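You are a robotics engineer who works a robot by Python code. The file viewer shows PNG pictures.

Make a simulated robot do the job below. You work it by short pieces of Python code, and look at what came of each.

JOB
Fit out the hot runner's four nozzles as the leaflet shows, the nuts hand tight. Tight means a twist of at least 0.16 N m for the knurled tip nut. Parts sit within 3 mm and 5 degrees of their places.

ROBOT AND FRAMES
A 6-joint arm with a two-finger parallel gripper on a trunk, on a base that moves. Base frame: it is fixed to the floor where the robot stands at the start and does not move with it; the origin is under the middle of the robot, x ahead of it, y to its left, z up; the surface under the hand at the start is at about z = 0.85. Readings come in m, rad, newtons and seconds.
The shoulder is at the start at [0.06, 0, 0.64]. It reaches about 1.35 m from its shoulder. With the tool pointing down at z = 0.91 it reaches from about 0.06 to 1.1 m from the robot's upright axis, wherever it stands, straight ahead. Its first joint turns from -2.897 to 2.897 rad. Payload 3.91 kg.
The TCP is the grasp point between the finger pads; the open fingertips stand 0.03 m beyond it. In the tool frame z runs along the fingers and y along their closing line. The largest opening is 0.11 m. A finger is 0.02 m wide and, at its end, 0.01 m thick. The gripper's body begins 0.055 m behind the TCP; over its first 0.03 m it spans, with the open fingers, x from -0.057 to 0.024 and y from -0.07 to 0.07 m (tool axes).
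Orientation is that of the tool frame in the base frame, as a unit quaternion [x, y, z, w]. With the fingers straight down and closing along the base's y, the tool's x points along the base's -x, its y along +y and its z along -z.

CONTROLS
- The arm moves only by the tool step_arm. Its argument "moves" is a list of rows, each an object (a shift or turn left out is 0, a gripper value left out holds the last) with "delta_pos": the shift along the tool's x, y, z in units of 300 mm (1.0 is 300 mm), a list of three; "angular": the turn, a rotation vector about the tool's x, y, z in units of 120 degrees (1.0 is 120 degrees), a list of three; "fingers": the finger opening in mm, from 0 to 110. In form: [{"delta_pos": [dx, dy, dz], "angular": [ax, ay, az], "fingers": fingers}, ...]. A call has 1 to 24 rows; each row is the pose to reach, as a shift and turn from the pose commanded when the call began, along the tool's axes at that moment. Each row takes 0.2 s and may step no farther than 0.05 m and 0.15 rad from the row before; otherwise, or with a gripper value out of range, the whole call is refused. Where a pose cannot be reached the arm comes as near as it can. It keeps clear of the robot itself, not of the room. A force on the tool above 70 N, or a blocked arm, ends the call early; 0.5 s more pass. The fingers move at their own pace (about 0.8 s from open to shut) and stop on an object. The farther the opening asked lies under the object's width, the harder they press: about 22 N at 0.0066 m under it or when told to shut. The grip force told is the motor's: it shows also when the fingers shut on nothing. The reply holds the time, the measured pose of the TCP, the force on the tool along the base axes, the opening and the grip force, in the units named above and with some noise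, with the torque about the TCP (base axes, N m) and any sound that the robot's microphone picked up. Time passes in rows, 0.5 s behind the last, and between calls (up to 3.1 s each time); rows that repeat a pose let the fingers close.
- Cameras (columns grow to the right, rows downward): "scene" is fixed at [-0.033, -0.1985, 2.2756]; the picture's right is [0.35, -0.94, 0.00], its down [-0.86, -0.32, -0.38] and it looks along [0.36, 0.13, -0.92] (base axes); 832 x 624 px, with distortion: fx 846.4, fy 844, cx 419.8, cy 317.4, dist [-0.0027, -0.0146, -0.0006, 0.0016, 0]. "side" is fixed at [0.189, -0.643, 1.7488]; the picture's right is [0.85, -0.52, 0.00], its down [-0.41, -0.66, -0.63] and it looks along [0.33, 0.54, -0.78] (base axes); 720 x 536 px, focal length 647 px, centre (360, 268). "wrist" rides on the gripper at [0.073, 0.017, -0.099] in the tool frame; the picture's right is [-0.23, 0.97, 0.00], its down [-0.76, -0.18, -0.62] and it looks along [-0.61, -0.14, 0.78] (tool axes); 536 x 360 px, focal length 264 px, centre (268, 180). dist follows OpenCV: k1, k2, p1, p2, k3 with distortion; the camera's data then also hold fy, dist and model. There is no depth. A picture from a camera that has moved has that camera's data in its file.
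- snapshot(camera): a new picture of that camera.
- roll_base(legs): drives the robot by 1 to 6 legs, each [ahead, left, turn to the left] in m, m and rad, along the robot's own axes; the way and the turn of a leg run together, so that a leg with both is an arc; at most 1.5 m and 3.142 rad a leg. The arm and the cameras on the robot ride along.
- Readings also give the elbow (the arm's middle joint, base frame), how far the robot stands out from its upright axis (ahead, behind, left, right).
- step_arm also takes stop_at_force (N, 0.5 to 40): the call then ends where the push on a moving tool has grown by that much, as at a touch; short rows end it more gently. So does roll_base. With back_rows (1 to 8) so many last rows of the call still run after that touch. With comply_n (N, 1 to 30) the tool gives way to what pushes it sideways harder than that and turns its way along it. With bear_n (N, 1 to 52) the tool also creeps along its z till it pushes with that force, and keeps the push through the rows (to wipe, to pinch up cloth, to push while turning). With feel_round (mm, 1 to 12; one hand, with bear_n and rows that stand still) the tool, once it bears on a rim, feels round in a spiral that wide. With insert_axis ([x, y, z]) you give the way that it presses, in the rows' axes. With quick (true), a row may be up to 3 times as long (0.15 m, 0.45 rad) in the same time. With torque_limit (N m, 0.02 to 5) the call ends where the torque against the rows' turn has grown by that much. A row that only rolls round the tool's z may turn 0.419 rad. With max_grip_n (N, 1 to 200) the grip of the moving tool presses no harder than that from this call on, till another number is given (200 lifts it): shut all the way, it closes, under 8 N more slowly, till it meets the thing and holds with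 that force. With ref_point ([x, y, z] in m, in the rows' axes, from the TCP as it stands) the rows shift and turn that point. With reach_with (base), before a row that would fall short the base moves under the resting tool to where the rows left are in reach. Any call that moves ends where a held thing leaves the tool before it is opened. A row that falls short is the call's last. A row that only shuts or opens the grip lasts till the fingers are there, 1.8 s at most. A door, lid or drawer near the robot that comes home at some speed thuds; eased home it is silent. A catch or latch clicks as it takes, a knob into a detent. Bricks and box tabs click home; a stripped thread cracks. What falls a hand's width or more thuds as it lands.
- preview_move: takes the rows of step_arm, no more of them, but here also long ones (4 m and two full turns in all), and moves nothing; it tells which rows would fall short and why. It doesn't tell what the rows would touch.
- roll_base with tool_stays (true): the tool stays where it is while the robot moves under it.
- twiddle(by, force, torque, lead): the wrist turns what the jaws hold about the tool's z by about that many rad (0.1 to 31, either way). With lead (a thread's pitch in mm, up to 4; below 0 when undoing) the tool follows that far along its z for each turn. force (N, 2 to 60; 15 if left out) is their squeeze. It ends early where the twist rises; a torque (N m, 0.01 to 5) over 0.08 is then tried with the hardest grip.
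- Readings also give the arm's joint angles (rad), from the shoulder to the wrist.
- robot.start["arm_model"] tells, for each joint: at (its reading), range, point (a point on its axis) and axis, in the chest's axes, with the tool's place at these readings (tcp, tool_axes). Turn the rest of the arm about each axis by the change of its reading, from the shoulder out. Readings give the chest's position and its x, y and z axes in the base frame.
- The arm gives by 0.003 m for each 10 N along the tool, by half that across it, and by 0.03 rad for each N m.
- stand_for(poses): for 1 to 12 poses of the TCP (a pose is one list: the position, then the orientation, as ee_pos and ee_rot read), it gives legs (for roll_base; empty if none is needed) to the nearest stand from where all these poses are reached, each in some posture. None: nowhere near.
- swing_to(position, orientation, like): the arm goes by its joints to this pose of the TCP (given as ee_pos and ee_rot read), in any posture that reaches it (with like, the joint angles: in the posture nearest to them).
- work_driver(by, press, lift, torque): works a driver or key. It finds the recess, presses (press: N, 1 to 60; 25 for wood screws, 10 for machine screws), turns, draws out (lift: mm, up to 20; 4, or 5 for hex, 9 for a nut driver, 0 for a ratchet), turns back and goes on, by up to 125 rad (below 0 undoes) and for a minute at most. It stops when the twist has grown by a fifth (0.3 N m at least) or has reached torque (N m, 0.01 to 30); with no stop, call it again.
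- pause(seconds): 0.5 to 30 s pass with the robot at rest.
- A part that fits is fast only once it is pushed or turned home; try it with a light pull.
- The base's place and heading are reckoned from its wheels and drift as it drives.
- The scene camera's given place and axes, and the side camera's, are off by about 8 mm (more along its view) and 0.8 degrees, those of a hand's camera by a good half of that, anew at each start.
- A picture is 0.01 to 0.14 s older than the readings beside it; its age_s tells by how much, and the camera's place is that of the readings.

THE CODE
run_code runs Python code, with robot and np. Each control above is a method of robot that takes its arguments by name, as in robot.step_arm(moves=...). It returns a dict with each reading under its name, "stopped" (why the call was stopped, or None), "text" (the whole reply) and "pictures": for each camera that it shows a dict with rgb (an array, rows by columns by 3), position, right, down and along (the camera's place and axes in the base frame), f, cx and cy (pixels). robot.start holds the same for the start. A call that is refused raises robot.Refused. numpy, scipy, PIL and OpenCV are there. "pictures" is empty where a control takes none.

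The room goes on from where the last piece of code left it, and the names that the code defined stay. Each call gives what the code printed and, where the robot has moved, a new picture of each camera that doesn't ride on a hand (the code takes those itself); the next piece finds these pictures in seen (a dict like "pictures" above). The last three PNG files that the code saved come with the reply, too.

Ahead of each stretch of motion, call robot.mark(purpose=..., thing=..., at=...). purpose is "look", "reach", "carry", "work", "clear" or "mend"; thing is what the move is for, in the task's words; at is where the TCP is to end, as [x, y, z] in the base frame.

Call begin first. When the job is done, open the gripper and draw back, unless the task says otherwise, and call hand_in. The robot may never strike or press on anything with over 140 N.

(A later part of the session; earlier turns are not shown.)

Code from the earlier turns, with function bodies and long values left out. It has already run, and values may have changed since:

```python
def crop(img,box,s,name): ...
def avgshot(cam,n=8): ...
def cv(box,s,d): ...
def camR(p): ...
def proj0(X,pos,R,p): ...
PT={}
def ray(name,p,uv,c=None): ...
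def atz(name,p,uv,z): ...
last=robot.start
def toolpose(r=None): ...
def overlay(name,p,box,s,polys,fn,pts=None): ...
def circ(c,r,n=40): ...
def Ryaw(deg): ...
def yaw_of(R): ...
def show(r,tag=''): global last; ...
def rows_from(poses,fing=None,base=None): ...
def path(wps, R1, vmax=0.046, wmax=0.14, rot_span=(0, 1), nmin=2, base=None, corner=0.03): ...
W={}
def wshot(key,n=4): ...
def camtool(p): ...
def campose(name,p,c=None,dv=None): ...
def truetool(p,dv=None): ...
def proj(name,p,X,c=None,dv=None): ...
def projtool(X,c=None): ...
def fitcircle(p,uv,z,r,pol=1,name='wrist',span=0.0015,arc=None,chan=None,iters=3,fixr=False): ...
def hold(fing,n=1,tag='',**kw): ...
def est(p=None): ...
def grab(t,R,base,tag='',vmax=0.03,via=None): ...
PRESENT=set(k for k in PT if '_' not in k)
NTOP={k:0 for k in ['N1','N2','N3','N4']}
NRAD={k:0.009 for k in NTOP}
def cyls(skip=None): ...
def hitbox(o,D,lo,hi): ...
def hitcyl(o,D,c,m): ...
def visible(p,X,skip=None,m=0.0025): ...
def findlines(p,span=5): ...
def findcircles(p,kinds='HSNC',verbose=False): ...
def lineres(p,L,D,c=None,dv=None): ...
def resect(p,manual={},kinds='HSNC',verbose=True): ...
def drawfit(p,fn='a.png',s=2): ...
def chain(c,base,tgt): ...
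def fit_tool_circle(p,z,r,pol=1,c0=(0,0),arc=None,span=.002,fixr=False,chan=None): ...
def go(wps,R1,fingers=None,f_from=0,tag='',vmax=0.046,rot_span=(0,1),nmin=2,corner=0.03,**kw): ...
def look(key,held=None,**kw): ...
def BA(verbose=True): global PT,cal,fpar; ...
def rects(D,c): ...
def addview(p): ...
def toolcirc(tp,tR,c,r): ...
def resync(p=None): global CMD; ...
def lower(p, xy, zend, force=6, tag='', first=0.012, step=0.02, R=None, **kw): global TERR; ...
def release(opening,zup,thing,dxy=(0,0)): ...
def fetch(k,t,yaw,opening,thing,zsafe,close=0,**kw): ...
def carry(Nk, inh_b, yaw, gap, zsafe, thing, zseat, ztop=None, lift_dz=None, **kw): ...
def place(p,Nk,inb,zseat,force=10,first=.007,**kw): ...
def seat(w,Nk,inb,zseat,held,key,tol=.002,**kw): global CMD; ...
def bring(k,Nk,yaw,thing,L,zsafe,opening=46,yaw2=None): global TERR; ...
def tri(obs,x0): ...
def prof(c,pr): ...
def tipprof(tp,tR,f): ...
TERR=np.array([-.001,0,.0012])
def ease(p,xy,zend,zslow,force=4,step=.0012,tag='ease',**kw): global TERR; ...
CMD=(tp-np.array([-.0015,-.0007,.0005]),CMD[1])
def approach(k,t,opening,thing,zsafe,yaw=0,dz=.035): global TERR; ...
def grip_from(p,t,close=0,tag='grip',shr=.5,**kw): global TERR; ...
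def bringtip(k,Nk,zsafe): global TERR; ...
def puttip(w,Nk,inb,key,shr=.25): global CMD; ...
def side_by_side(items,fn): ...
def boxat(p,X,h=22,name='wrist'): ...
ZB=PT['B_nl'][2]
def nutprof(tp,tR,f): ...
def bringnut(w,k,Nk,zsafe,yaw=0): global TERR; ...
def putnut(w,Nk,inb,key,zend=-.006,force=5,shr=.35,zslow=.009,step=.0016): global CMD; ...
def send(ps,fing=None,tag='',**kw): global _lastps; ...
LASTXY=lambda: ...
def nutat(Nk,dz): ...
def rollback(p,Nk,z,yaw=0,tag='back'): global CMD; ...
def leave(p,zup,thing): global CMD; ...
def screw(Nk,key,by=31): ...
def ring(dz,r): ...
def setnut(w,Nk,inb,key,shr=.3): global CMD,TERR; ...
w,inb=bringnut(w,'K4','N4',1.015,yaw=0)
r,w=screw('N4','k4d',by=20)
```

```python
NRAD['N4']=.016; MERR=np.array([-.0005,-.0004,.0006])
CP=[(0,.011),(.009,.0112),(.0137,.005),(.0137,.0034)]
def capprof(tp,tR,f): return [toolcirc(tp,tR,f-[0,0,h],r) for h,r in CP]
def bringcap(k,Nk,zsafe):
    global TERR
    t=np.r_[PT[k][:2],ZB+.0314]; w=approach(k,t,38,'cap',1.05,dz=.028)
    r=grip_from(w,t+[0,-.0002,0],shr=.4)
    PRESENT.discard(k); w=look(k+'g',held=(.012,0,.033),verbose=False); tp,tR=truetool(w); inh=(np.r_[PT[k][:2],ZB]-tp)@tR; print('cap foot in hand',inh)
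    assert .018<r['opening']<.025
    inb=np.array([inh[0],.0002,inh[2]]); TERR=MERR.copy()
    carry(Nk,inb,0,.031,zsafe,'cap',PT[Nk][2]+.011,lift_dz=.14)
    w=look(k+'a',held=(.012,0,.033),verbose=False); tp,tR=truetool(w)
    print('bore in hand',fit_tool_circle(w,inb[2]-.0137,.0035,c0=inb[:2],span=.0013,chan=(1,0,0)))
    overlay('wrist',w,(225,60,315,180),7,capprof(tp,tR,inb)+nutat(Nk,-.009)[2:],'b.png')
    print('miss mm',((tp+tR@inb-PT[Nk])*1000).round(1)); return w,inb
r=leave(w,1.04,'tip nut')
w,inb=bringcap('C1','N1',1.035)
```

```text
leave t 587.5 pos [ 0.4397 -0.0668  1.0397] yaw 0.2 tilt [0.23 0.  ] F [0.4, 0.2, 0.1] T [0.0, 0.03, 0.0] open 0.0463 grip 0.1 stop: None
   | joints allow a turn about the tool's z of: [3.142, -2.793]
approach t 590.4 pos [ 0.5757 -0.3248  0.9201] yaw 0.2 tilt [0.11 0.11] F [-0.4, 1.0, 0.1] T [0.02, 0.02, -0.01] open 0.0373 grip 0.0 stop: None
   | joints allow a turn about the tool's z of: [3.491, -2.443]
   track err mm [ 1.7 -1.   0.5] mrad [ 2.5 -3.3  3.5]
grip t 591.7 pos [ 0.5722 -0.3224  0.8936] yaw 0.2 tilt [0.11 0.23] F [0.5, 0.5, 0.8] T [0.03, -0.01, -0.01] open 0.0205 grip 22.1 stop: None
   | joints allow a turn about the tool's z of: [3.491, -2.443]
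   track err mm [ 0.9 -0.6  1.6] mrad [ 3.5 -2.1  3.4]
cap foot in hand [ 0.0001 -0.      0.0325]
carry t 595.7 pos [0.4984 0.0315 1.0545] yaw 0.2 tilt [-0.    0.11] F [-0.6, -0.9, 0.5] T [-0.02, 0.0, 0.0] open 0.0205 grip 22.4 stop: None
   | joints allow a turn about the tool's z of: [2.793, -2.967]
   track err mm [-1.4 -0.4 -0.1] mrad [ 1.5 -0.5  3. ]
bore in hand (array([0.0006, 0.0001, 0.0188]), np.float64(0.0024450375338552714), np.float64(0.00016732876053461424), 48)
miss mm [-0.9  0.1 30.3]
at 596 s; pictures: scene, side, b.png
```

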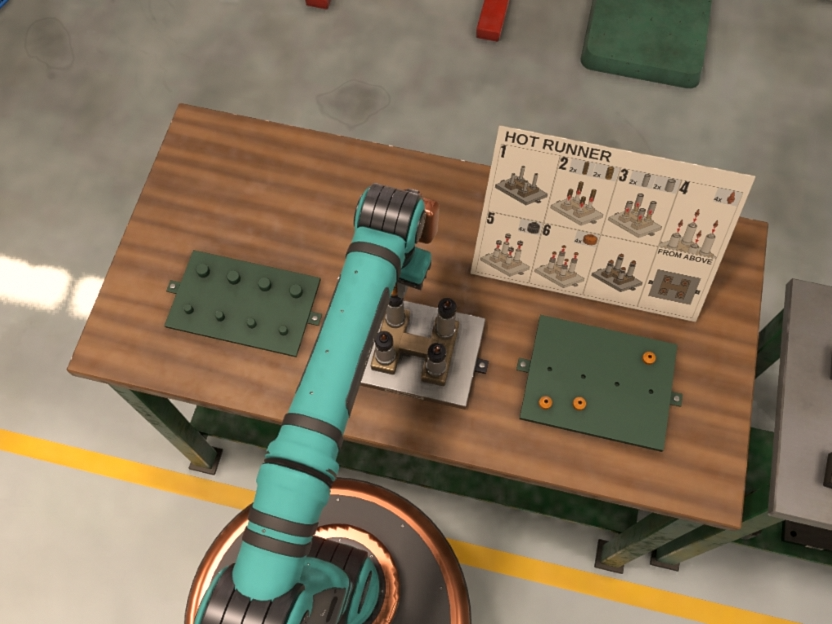

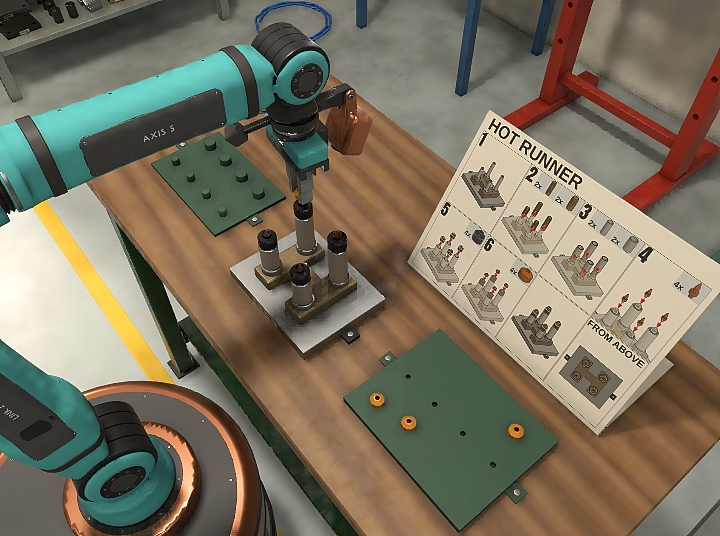

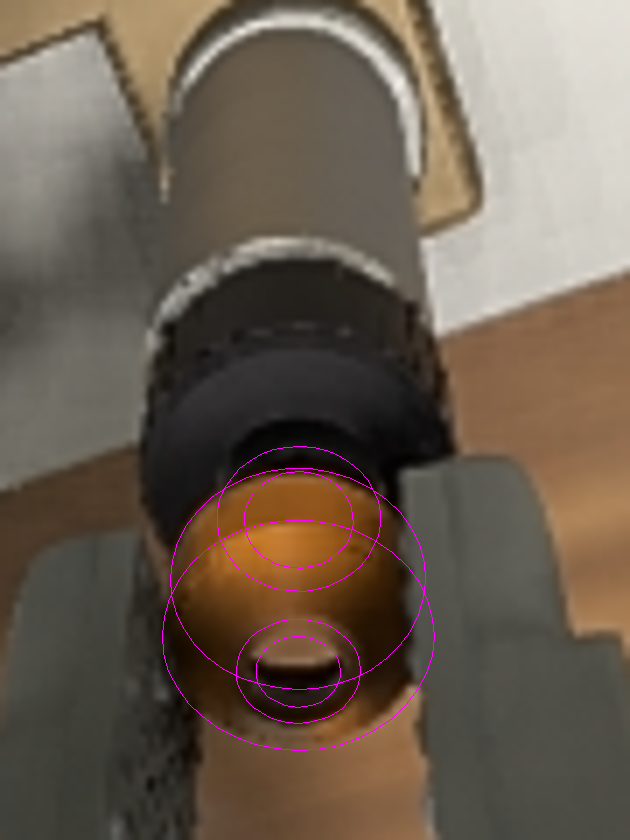

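```python
def putcap(w,Nk,inb,key,zend=.0095,force=12,shr=.25):
    global CMD
    tp,tR=truetool(w); e=tp-CMD[0]; ZN=PT[Nk][2]
    xy=PT[Nk][:2]-(tR@inb)[:2]-shr*(MERR-e)[:2]
    r=ease(w,xy,ZN+inb[2]+zend,ZN+inb[2]+.0205,force=force,step=.0013)
    p=look(key,held=(.012,0,.033),verbose=False); tp,tR=truetool(p); m=tp+tR@inb-PT[Nk]; print('foot from nozzle top mm',(m*1000).round(1))
    if r['stopped']: CMD=(np.r_[LASTXY(),tp[2]-TERR[2]],CMD[1])
    overlay('wrist',p,(225,70,315,180),6,capprof(tp,tR,inb),'a.png')
    return p,m
inb[0]=.0001; inb[1]=.0001
w,m=putcap(w,'N1',inb,'c1b')
```

```text
ease t 598.2 pos [0.4992 0.0328 1.0355] yaw 0.2 tilt [0.11 0.11] F [1.0, -0.9, 0.5] T [-0.01, -0.04, -0.02] open 0.0205 grip 22.4 stop: None
   | joints allow a turn about the tool's z of: [2.793, -2.967]
   track err mm [-1.3 -0.1  1.9] mrad [ 1.2 -2.3  3.1]
foot from nozzle top mm [-0.1  0.2 11.5]
at 598 s; pictures: scene, side, a.png
```

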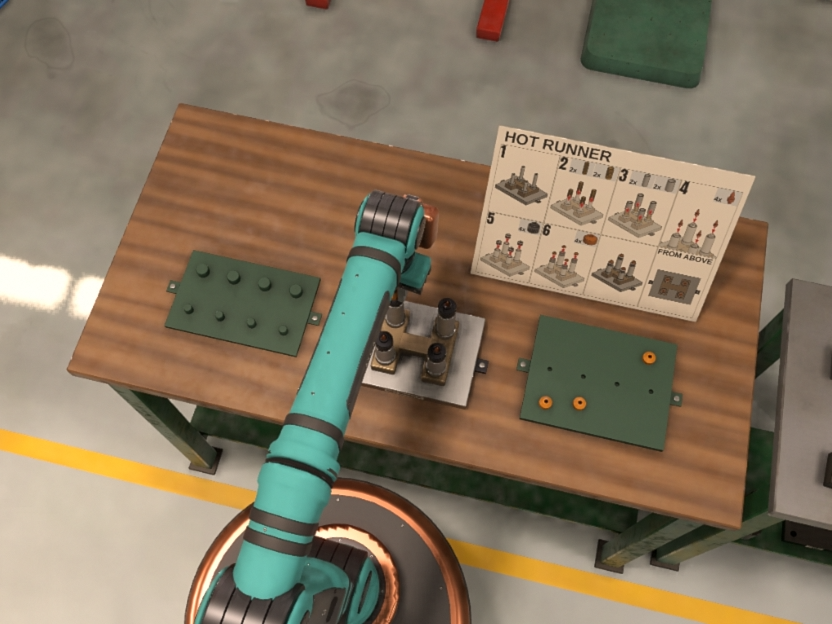

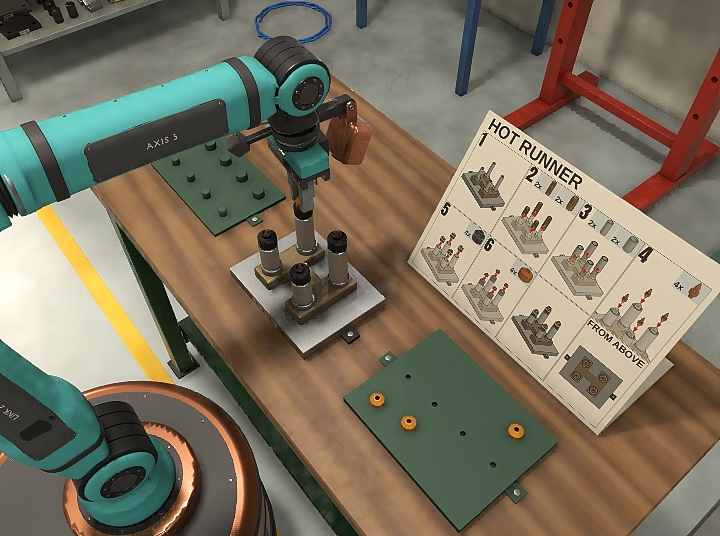

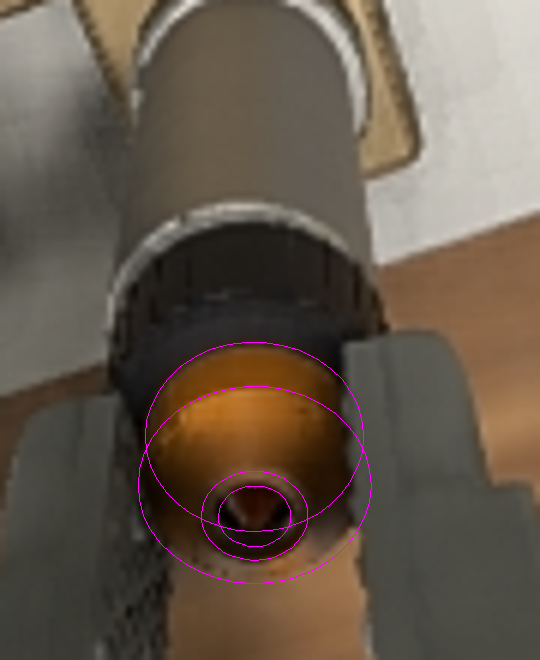

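```python
tp,tR=truetool(w)
robot.mark(purpose='work',thing='cap',at=[float(tp[0]),float(tp[1]),float(tp[2]-.001)])
r=send([(CMD[0]-[0,0,d],CMD[1]) for d in(.0012,.0024,.0036)],None,'press',stop_at_force=20)
w=look('c1c',held=(.012,0,.033),verbose=False); tp,tR=truetool(w); print('foot from nozzle top mm',((tp+tR@inb-PT['N1'])*1000).round(1))
overlay('wrist',w,(225,70,315,180),6,capprof(tp,tR,inb),'a.png')
```

```text
press t 599.0 pos [0.4991 0.0328 1.0355] yaw 0.1 tilt [0.34 0.  ] F [2.3, -2.3, 9.9] T [-0.04, -0.03, 0.01] open 0.0205 grip 22.1 stop: None
   | joints allow a turn about the tool's z of: [2.793, -2.967]
   track err mm [-1.5  0.   5.5] mrad [ 0.3 -4.4  2.9]
foot from nozzle top mm [-0.2  0.4 11.5]
at 599 s; pictures: scene, side, a.png
```

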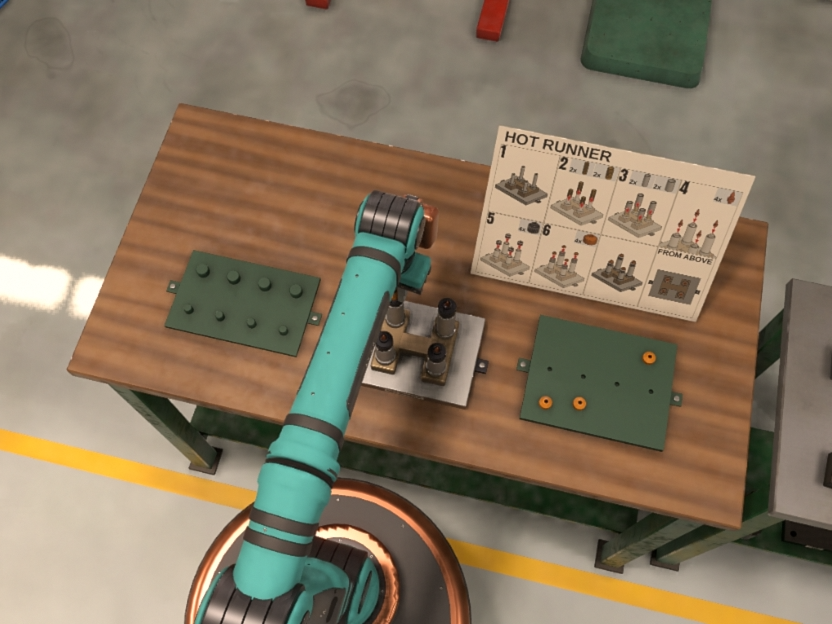

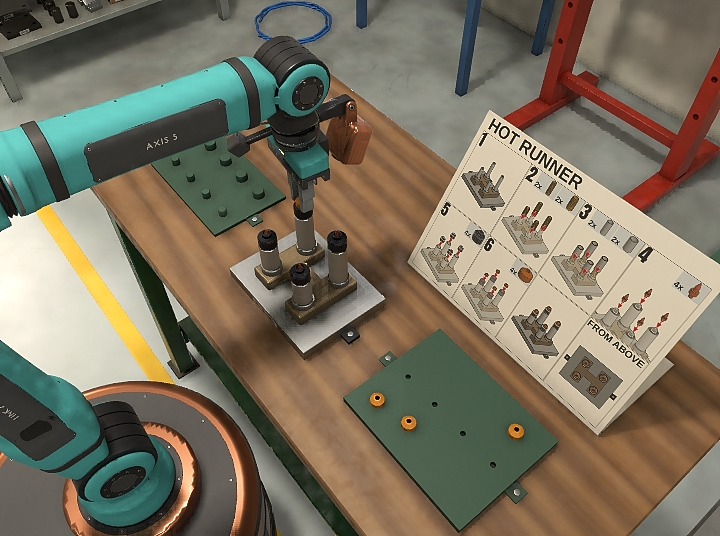

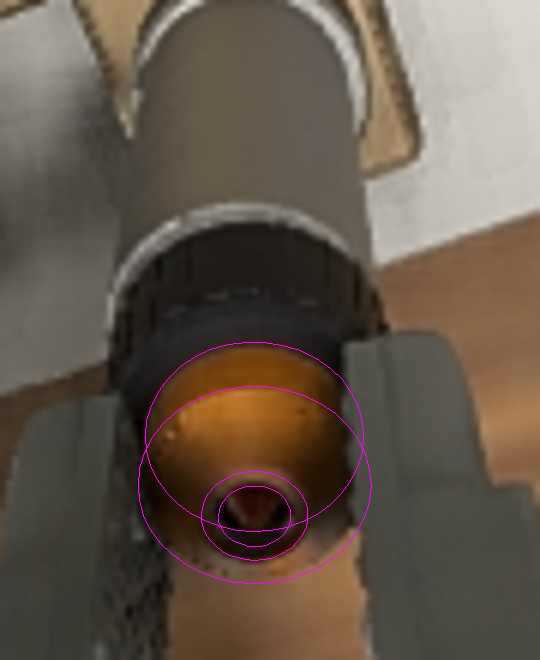

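```python
def nutface(Nk,h): return [circ(PT[Nk]+[0,0,h],.0075),circ(PT[Nk]+[0,0,h],.0138),circ(PT[Nk]+[0,0,h+.0068],.0075)]
def bright(p,g=.55):
    q=dict(p); q['rgb']=(255*(p['rgb']/255.)**g).astype(np.uint8); return q
side_by_side([('wrist',bright(W[v]),boxat(W[v],PT[k]+[0,0,.008],32),11,nutface(k,.0115)) for v,k in(('c1b','N2'),('k4d','N3'))],'a.png')
side_by_side([('wrist',bright(W[v]),boxat(W[v],PT[k]+[0,0,.008],32),11,nutface(k,.0115)) for v,k in(('k1f','N1'),('k4d','N4'))],'b.png')
```

```text
at 599 s; pictures: a.png, b.png
```

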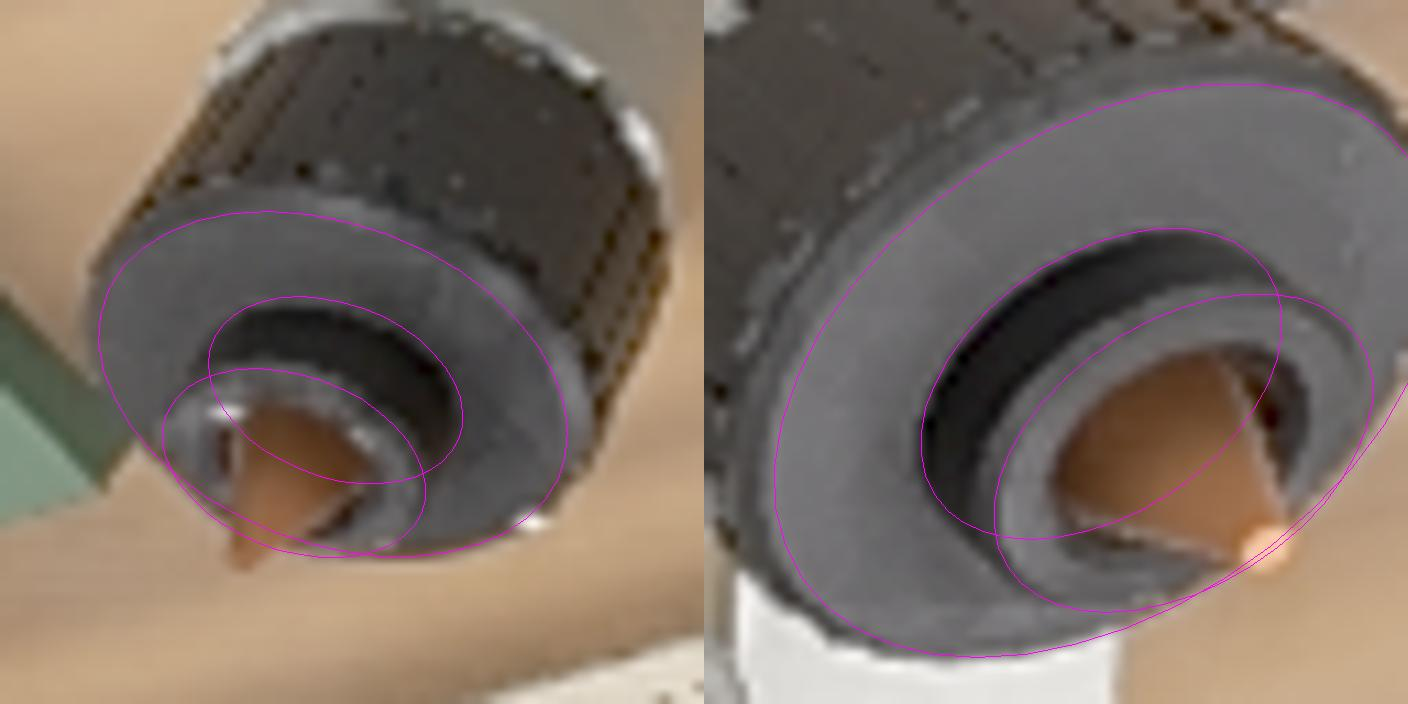

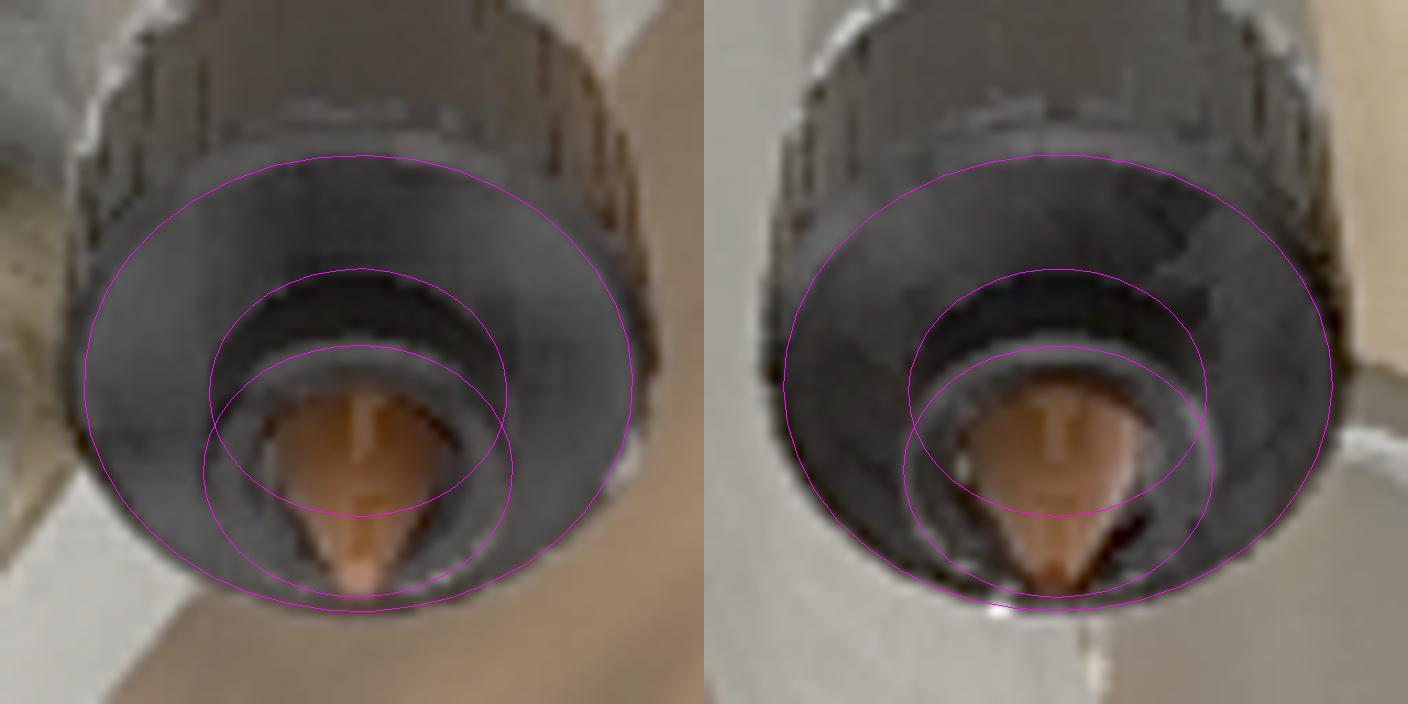

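```python
def letgo(opening,zup,thing,unload):
    global CMD
    c=(CMD[0]+[0,0,unload],CMD[1]); end=np.r_[c[0][:2],zup]
    robot.mark(purpose='clear',thing=thing,at=[float(v) for v in end])
    ps=[c,c]+path([end],c[1],base=c,vmax=.035)
    return send(ps,[None]+[opening]*(len(ps)-1),'letgo')
def capat(Nk): return [circ(PT[Nk]+[0,0,.0115+h],r_) for h,r_ in CP]
r=letgo(38,1.06,'cap',.003)
p=look('c1d',verbose=False); overlay('wrist',p,boxat(p,PT['N1']+[0,0,.015],36),7,capat('N1'),'a.png')
w,inb=bringcap('C2','N2',1.03)
```

```text
letgo t 600.6 pos [0.499  0.0326 1.061 ] yaw 0.1 tilt [0.23 0.  ] F [0.7, -0.8, 0.3] T [0.01, -0.01, -0.02] open 0.0384 grip 0.0 stop: None
   | joints allow a turn about the tool's z of: [2.793, -2.967]
   track err mm [-1.7  0.   0.7] mrad [ 0.7 -3.3  3.5]
approach t 604.2 pos [ 0.6009 -0.4107  0.9211] yaw 0.1 tilt [0.23 0.11] F [0.0, 0.6, 0.8] T [0.01, 0.03, -0.02] open 0.0384 grip 0.2 stop: None
   | joints allow a turn about the tool's z of: [3.665, -2.269]
   track err mm [ 0.7 -0.5  1.1] mrad [ 1.9 -3.2  2.8]
grip t 605.9 pos [ 0.6001 -0.407   0.8952] yaw 0.2 tilt [0.11 0.11] F [0.7, 0.3, -0.1] T [0.05, -0.03, 0.01] open 0.0203 grip 21.7 stop: None
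   | joints allow a turn about the tool's z of: [3.665, -2.269]
   track err mm [-0.3  2.   2.8] mrad [ 3.2 -1.2  2.4]
cap foot in hand [-0.0005 -0.0024  0.0332]
carry t 609.5 pos [ 0.5102 -0.0559  1.0587] yaw 0.2 tilt [0.11 0.11] F [-0.5, 0.2, -0.1] T [0.03, 0.02, 0.06] open 0.0203 grip 22.8 stop: None
   | joints allow a turn about the tool's z of: [3.142, -2.793]
   track err mm [-1.8  0.8  3.1] mrad [ 3.2 -0.7  2.6]
bore in hand (array([0.0013, 0.0004, 0.0195]), np.float64(0.004099194103170261), np.float64(0.00016942504762187342), 47)
miss mm [-1.3  1.3 33.5]
at 610 s; pictures: scene, side, a.png, b.png
```

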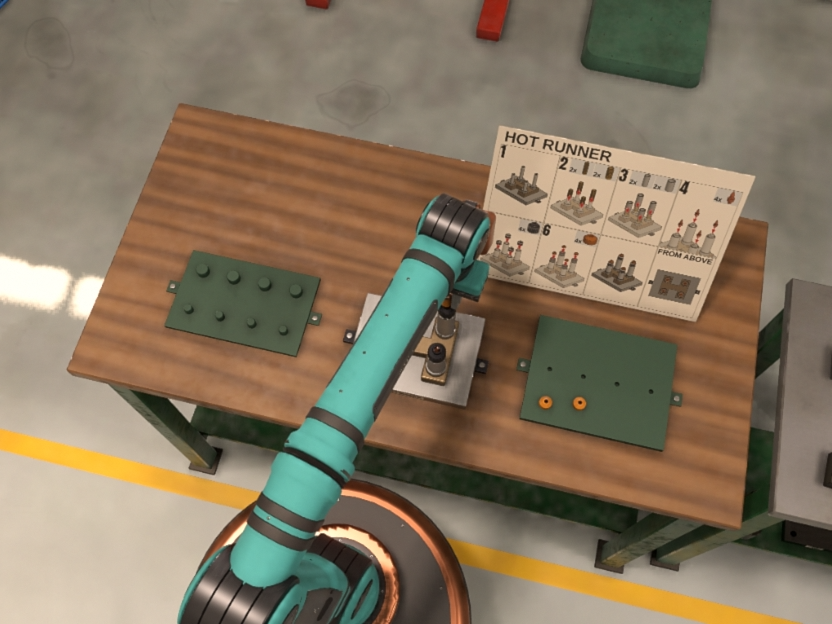

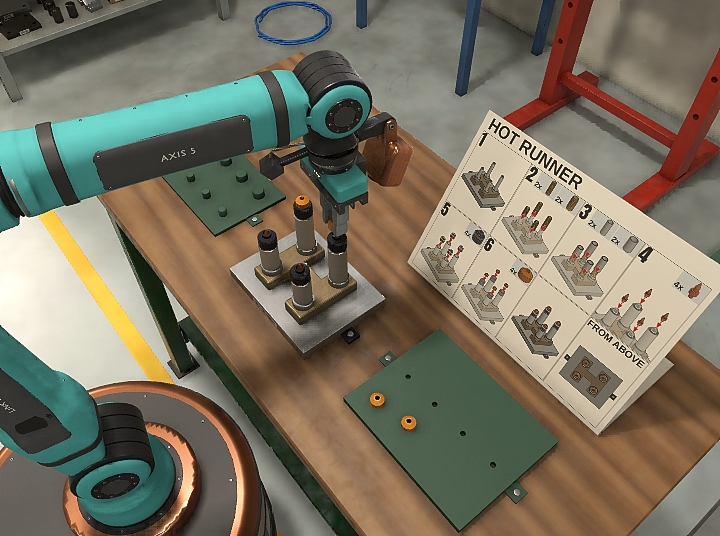

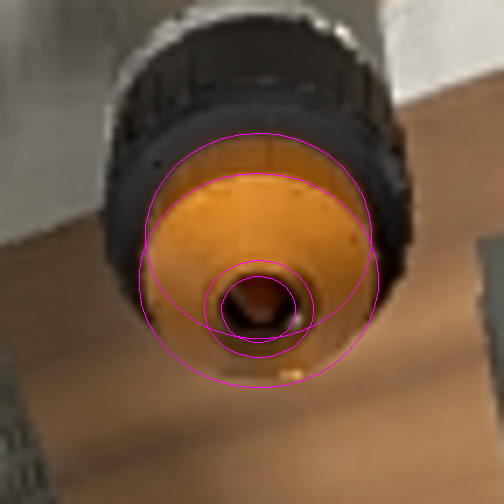

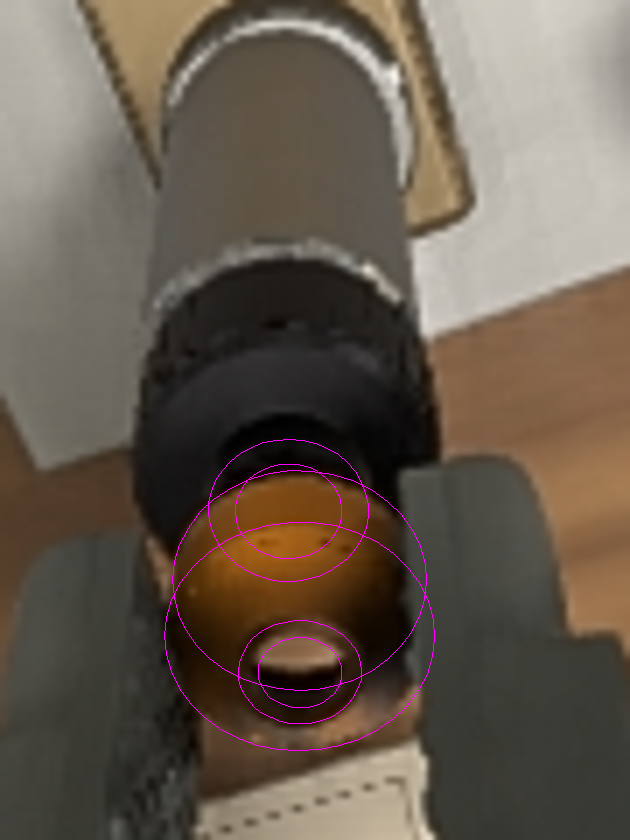

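```python
def finishcap(w,Nk,inb,key,zup):
    ez=w['err'][2]
    p,m=putcap(w,Nk,inb,key,zend=.0115-.0024+(ez-.0017),force=16)
    assert abs(m[2]-.0115)<.0008,'not seated'
    r=letgo(38,zup,'cap',float(np.clip(last['contact_force'][2],0,12))*.0003)
    p=look(key+'d',verbose=False); overlay('wrist',p,boxat(p,PT[Nk]+[0,0,.015],36),6,capat(Nk),'a.png'); return p
inb[1]=.0002
p=finishcap(w,'N2',inb,'c2b',1.06)
MERR=np.array([-.0006,0,.0014])
w,inb=bringcap('C3','N3',1.015)
```

```text
ease t 612.1 pos [ 0.5104 -0.0576  1.0355] yaw 0.2 tilt [0.11 0.23] F [-0.2, 1.2, 7.2] T [0.06, 0.0, 0.01] open 0.0203 grip 22.2 stop: None
   | joints allow a turn about the tool's z of: [3.142, -2.793]
   track err mm [-0.9  0.1  3.5] mrad [ 5.3 -1.7  3.2]
foot from nozzle top mm [ 0.6 -0.3 10.9]
letgo t 613.7 pos [ 0.511  -0.0569  1.0611] yaw 0.2 tilt [0.11 0.23] F [0.7, 0.7, -0.5] T [-0.05, -0.02, 0.0] open 0.0384 grip 0.1 stop: None
   | joints allow a turn about the tool's z of: [3.142, -2.793]
   track err mm [-1.   0.1  1.2] mrad [ 5.  -0.9  2.6]
approach t 615.8 pos [ 0.4592 -0.2634  0.9185] yaw 0.1 tilt [0.11 0.  ] F [0.3, -0.7, -0.5] T [0.06, -0.01, 0.01] open 0.0384 grip 0.0 stop: None
   | joints allow a turn about the tool's z of: [3.491, -2.269]
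   track err mm [ 1.1  0.  -0.2] mrad [ 1.  -2.1  4. ]
grip t 617.1 pos [ 0.4576 -0.2644  0.8932] yaw 0.1 tilt [0.11 0.11] F [0.3, -0.5, 0.1] T [-0.03, 0.01, 0.02] open 0.0205 grip 21.4 stop: None
   | joints allow a turn about the tool's z of: [3.491, -2.269]
   track err mm [ 1.1 -0.3  0.6] mrad [ 0.9 -1.5  3.2]
cap foot in hand [0.0007 0.0005 0.0319]
carry t 619.9 pos [0.4269 0.0252 1.0314] yaw 0.1 tilt [0.11 0.  ] F [-0.1, 1.2, -0.3] T [0.02, 0.0, 0.0] open 0.0205 grip 22.1 stop: None
   | joints allow a turn about the tool's z of: [2.793, -2.967]
   track err mm [-2.8  1.5  3.5] mrad [ 0.9 -2.1  3.5]
bore in hand (array([0.0011, 0.0005, 0.0182]), np.float64(0.0032581650897627852), np.float64(0.0003093264009703448), 48)
miss mm [-2.2  1.5 33.1]
at 620 s; pictures: scene, side, a.png, b.png
```

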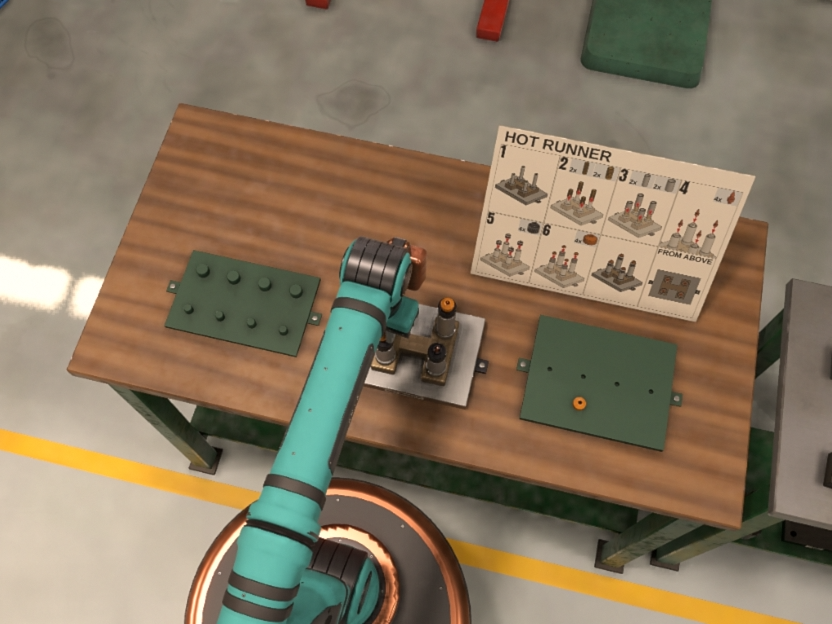

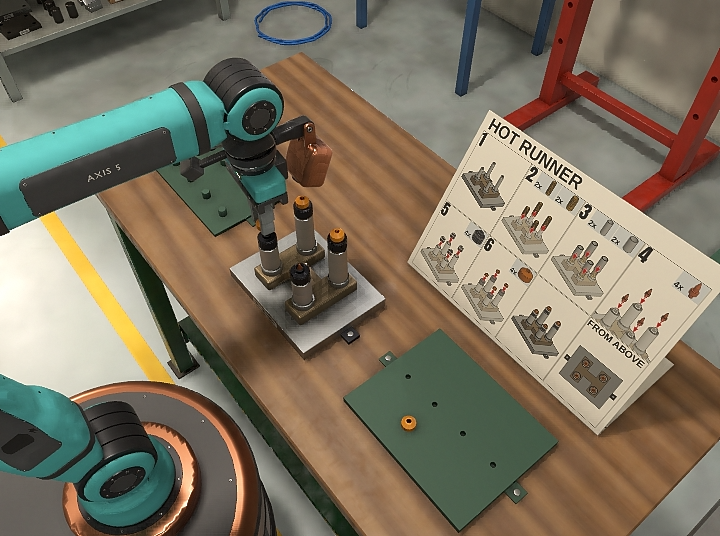

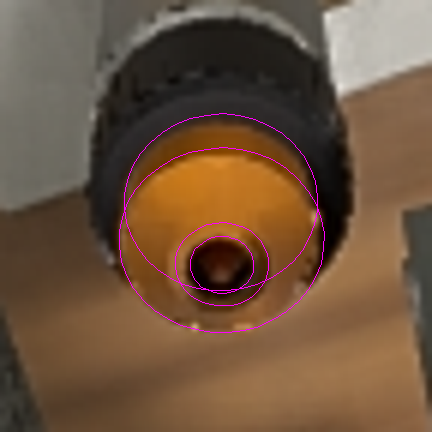

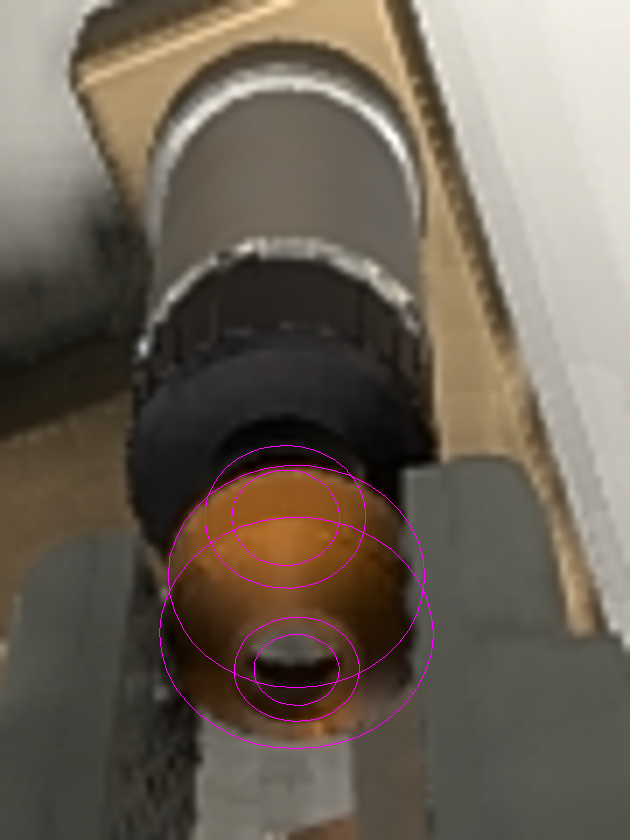

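```python
MERR=np.array([-.001,.0001,.0014])
def finishcap(w,Nk,inb,key,zup,shr=.5):
    ez=w['err'][2]
    p,m=putcap(w,Nk,inb,key,zend=.0115-.0024+(ez-.0017),force=16,shr=shr)
    assert abs(m[2]-.0113)<.0009,'not seated'
    r=letgo(38,zup,'cap',float(np.clip(last['contact_force'][2],0,12))*.0003)
    p=look(key+'d',verbose=False); overlay('wrist',p,boxat(p,PT[Nk]+[0,0,.015],36),6,capat(Nk),'a.png'); return p
p=finishcap(w,'N3',inb,'c3b',1.04)
MERR=np.array([-.0006,0,.0014])
w,inb=bringcap('C4','N4',1.012)
```

```text
ease t 622.4 pos [0.4305 0.0233 1.0099] yaw 0.1 tilt [0. 0.] F [-2.6, 1.0, 7.4] T [0.0, 0.1, -0.05] open 0.0205 grip 22.3 stop: None
   | joints allow a turn about the tool's z of: [2.793, -2.967]
   track err mm [-1.3  0.6  3.9] mrad [ 0.7 -0.4  3.3]
foot from nozzle top mm [ 0.6 -0.2 11.3]
letgo t 623.9 pos [0.4301 0.023  1.0394] yaw 0.1 tilt [0. 0.] F [0.0, 0.3, -0.1] T [0.01, -0.02, 0.04] open 0.0372 grip 0.1 stop: None
   | joints allow a turn about the tool's z of: [2.793, -2.967]
   track err mm [ 0.1 -0.  -1. ] mrad [0.8 0.1 3.4]
approach t 627.1 pos [ 0.4757 -0.3202  0.9198] yaw 0.1 tilt [0.23 0.11] F [-0.2, 0.7, -0.5] T [0.0, 0.02, -0.01] open 0.0372 grip 0.1 stop: None
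   | joints allow a turn about the tool's z of: [3.665, -2.269]
   track err mm [-0.3 -1.3 -0.3] mrad [ 3.  -3.3  3.1]
grip t 628.4 pos [ 0.4755 -0.3195  0.8935] yaw 0.2 tilt [-0.    0.23] F [-0.7, 1.0, 0.8] T [-0.01, -0.02, 0.0] open 0.0203 grip 21.8 stop: None
   | joints allow a turn about the tool's z of: [3.665, -2.269]
   track err mm [-0.6 -0.3  0.3] mrad [ 4.5 -1.1  3.1]
cap foot in hand [-0.0001 -0.0004  0.0316]
carry t 631.7 pos [ 0.4394 -0.0663  1.0278] yaw 0.2 tilt [-0.    0.23] F [0.8, 1.2, 0.5] T [0.0, 0.01, -0.01] open 0.0203 grip 22.1 stop: None
   | joints allow a turn about the tool's z of: [3.142, -2.793]
   track err mm [-1.1 -0.2  1.1] mrad [ 3.2 -0.6  3.6]
bore in hand (array([0.0003, 0.0003, 0.0179]), np.float64(0.002432932214532263), np.float64(0.00011516336977670941), 39)
miss mm [-0.5 -0.1 30.7]
at 632 s; pictures: scene, side, a.png, b.png
```

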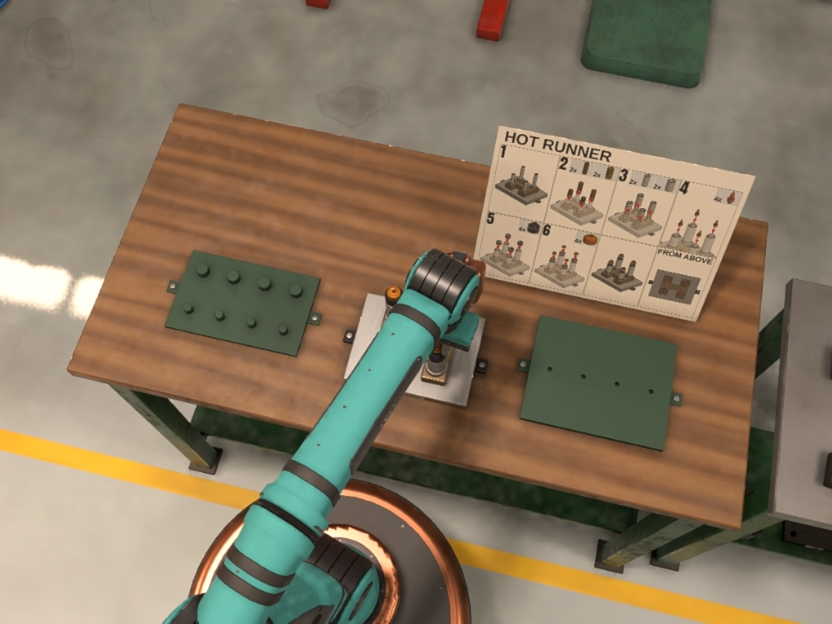

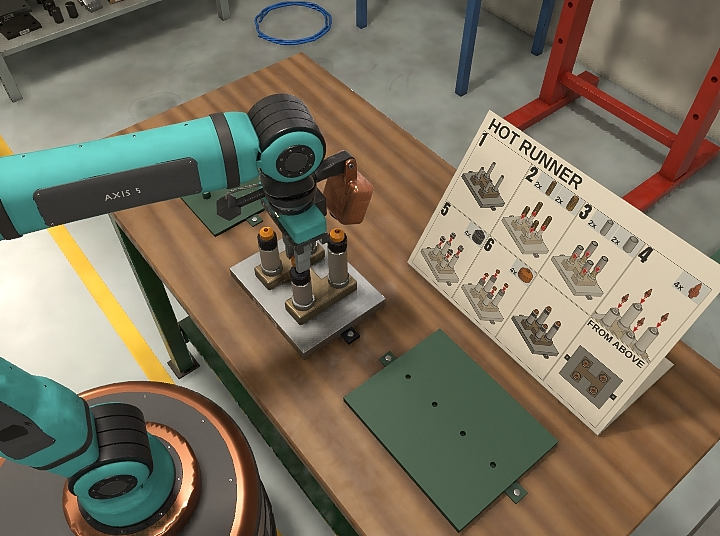

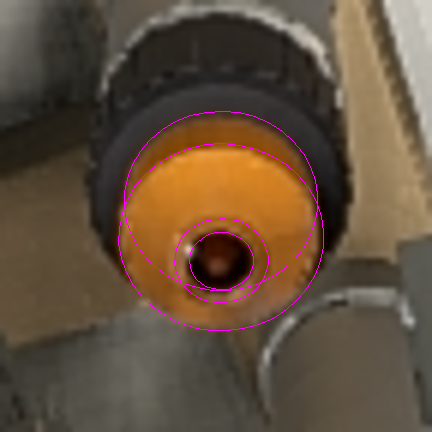

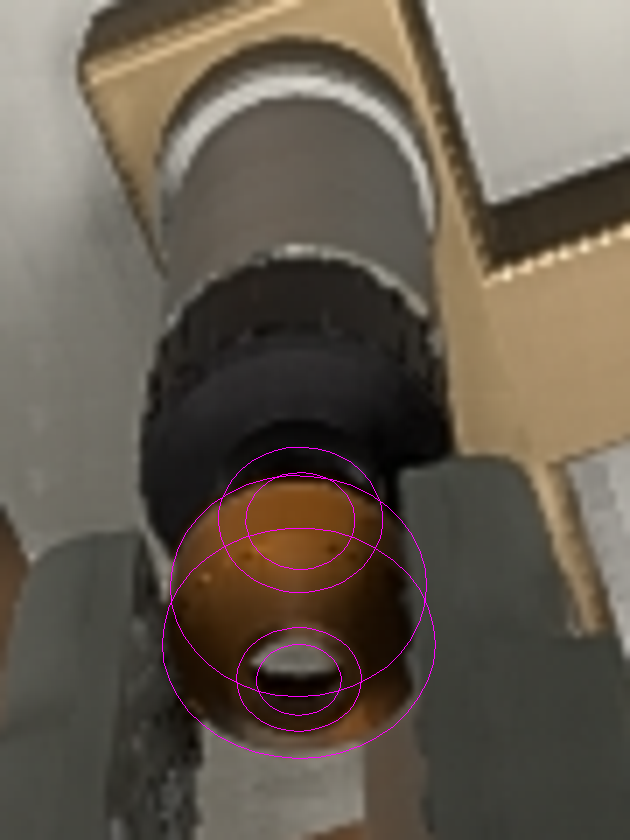

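```python
p,m=putcap(w,'N4',inb,'c4b',zend=.0115-.0024+(w['err'][2]-.0017),force=16,shr=.3)
assert abs(m[2]-.0113)<.0009
r=letgo(70,1.16,'cap',float(np.clip(last['contact_force'][2],0,12))*.0003)
p=look('end',verbose=False); s=avgshot('side',6)
def stack(Nk):
    x,y,z=PT[Nk]; return capat(Nk)+[circ((x,y,z-.0088),.014),circ((x,y,.9065),.015)]
overlay('side',s,(240,185,370,325),8,sum([stack(k) for k in NTOP],[]),'b.png')
overlay('wrist',p,(200,20,440,200),5,sum([capat(k) for k in NTOP],[]),'a.png')
crop(s['rgb'],(220,180,400,365),6,'c.png')
```

```text
ease t 634.5 pos [ 0.4408 -0.0663  1.0099] yaw 0.2 tilt [0.11 0.11] F [0.4, 0.9, 5.9] T [-0.04, -0.04, 0.0] open 0.0203 grip 21.7 stop: None
   | joints allow a turn about the tool's z of: [3.142, -2.793]
   track err mm [-0.7 -0.2  3.7] mrad [ 2.  -1.3  3.3]
foot from nozzle top mm [ 0.3 -0.1 11.1]
letgo t 637.1 pos [ 0.4389 -0.0666  1.1603] yaw 0.2 tilt [0.46 0.23] F [-0.4, 0.0, 0.3] T [-0.02, 0.0, 0.01] open 0.0701 grip 0.0 stop: None
   | joints allow a turn about the tool's z of: [2.967, -2.618]
   track err mm [-1.7 -0.4  0.5] mrad [ 4.9 -7.9  3.6]
at 637 s; pictures: scene, side, b.png, a.png, c.png
```

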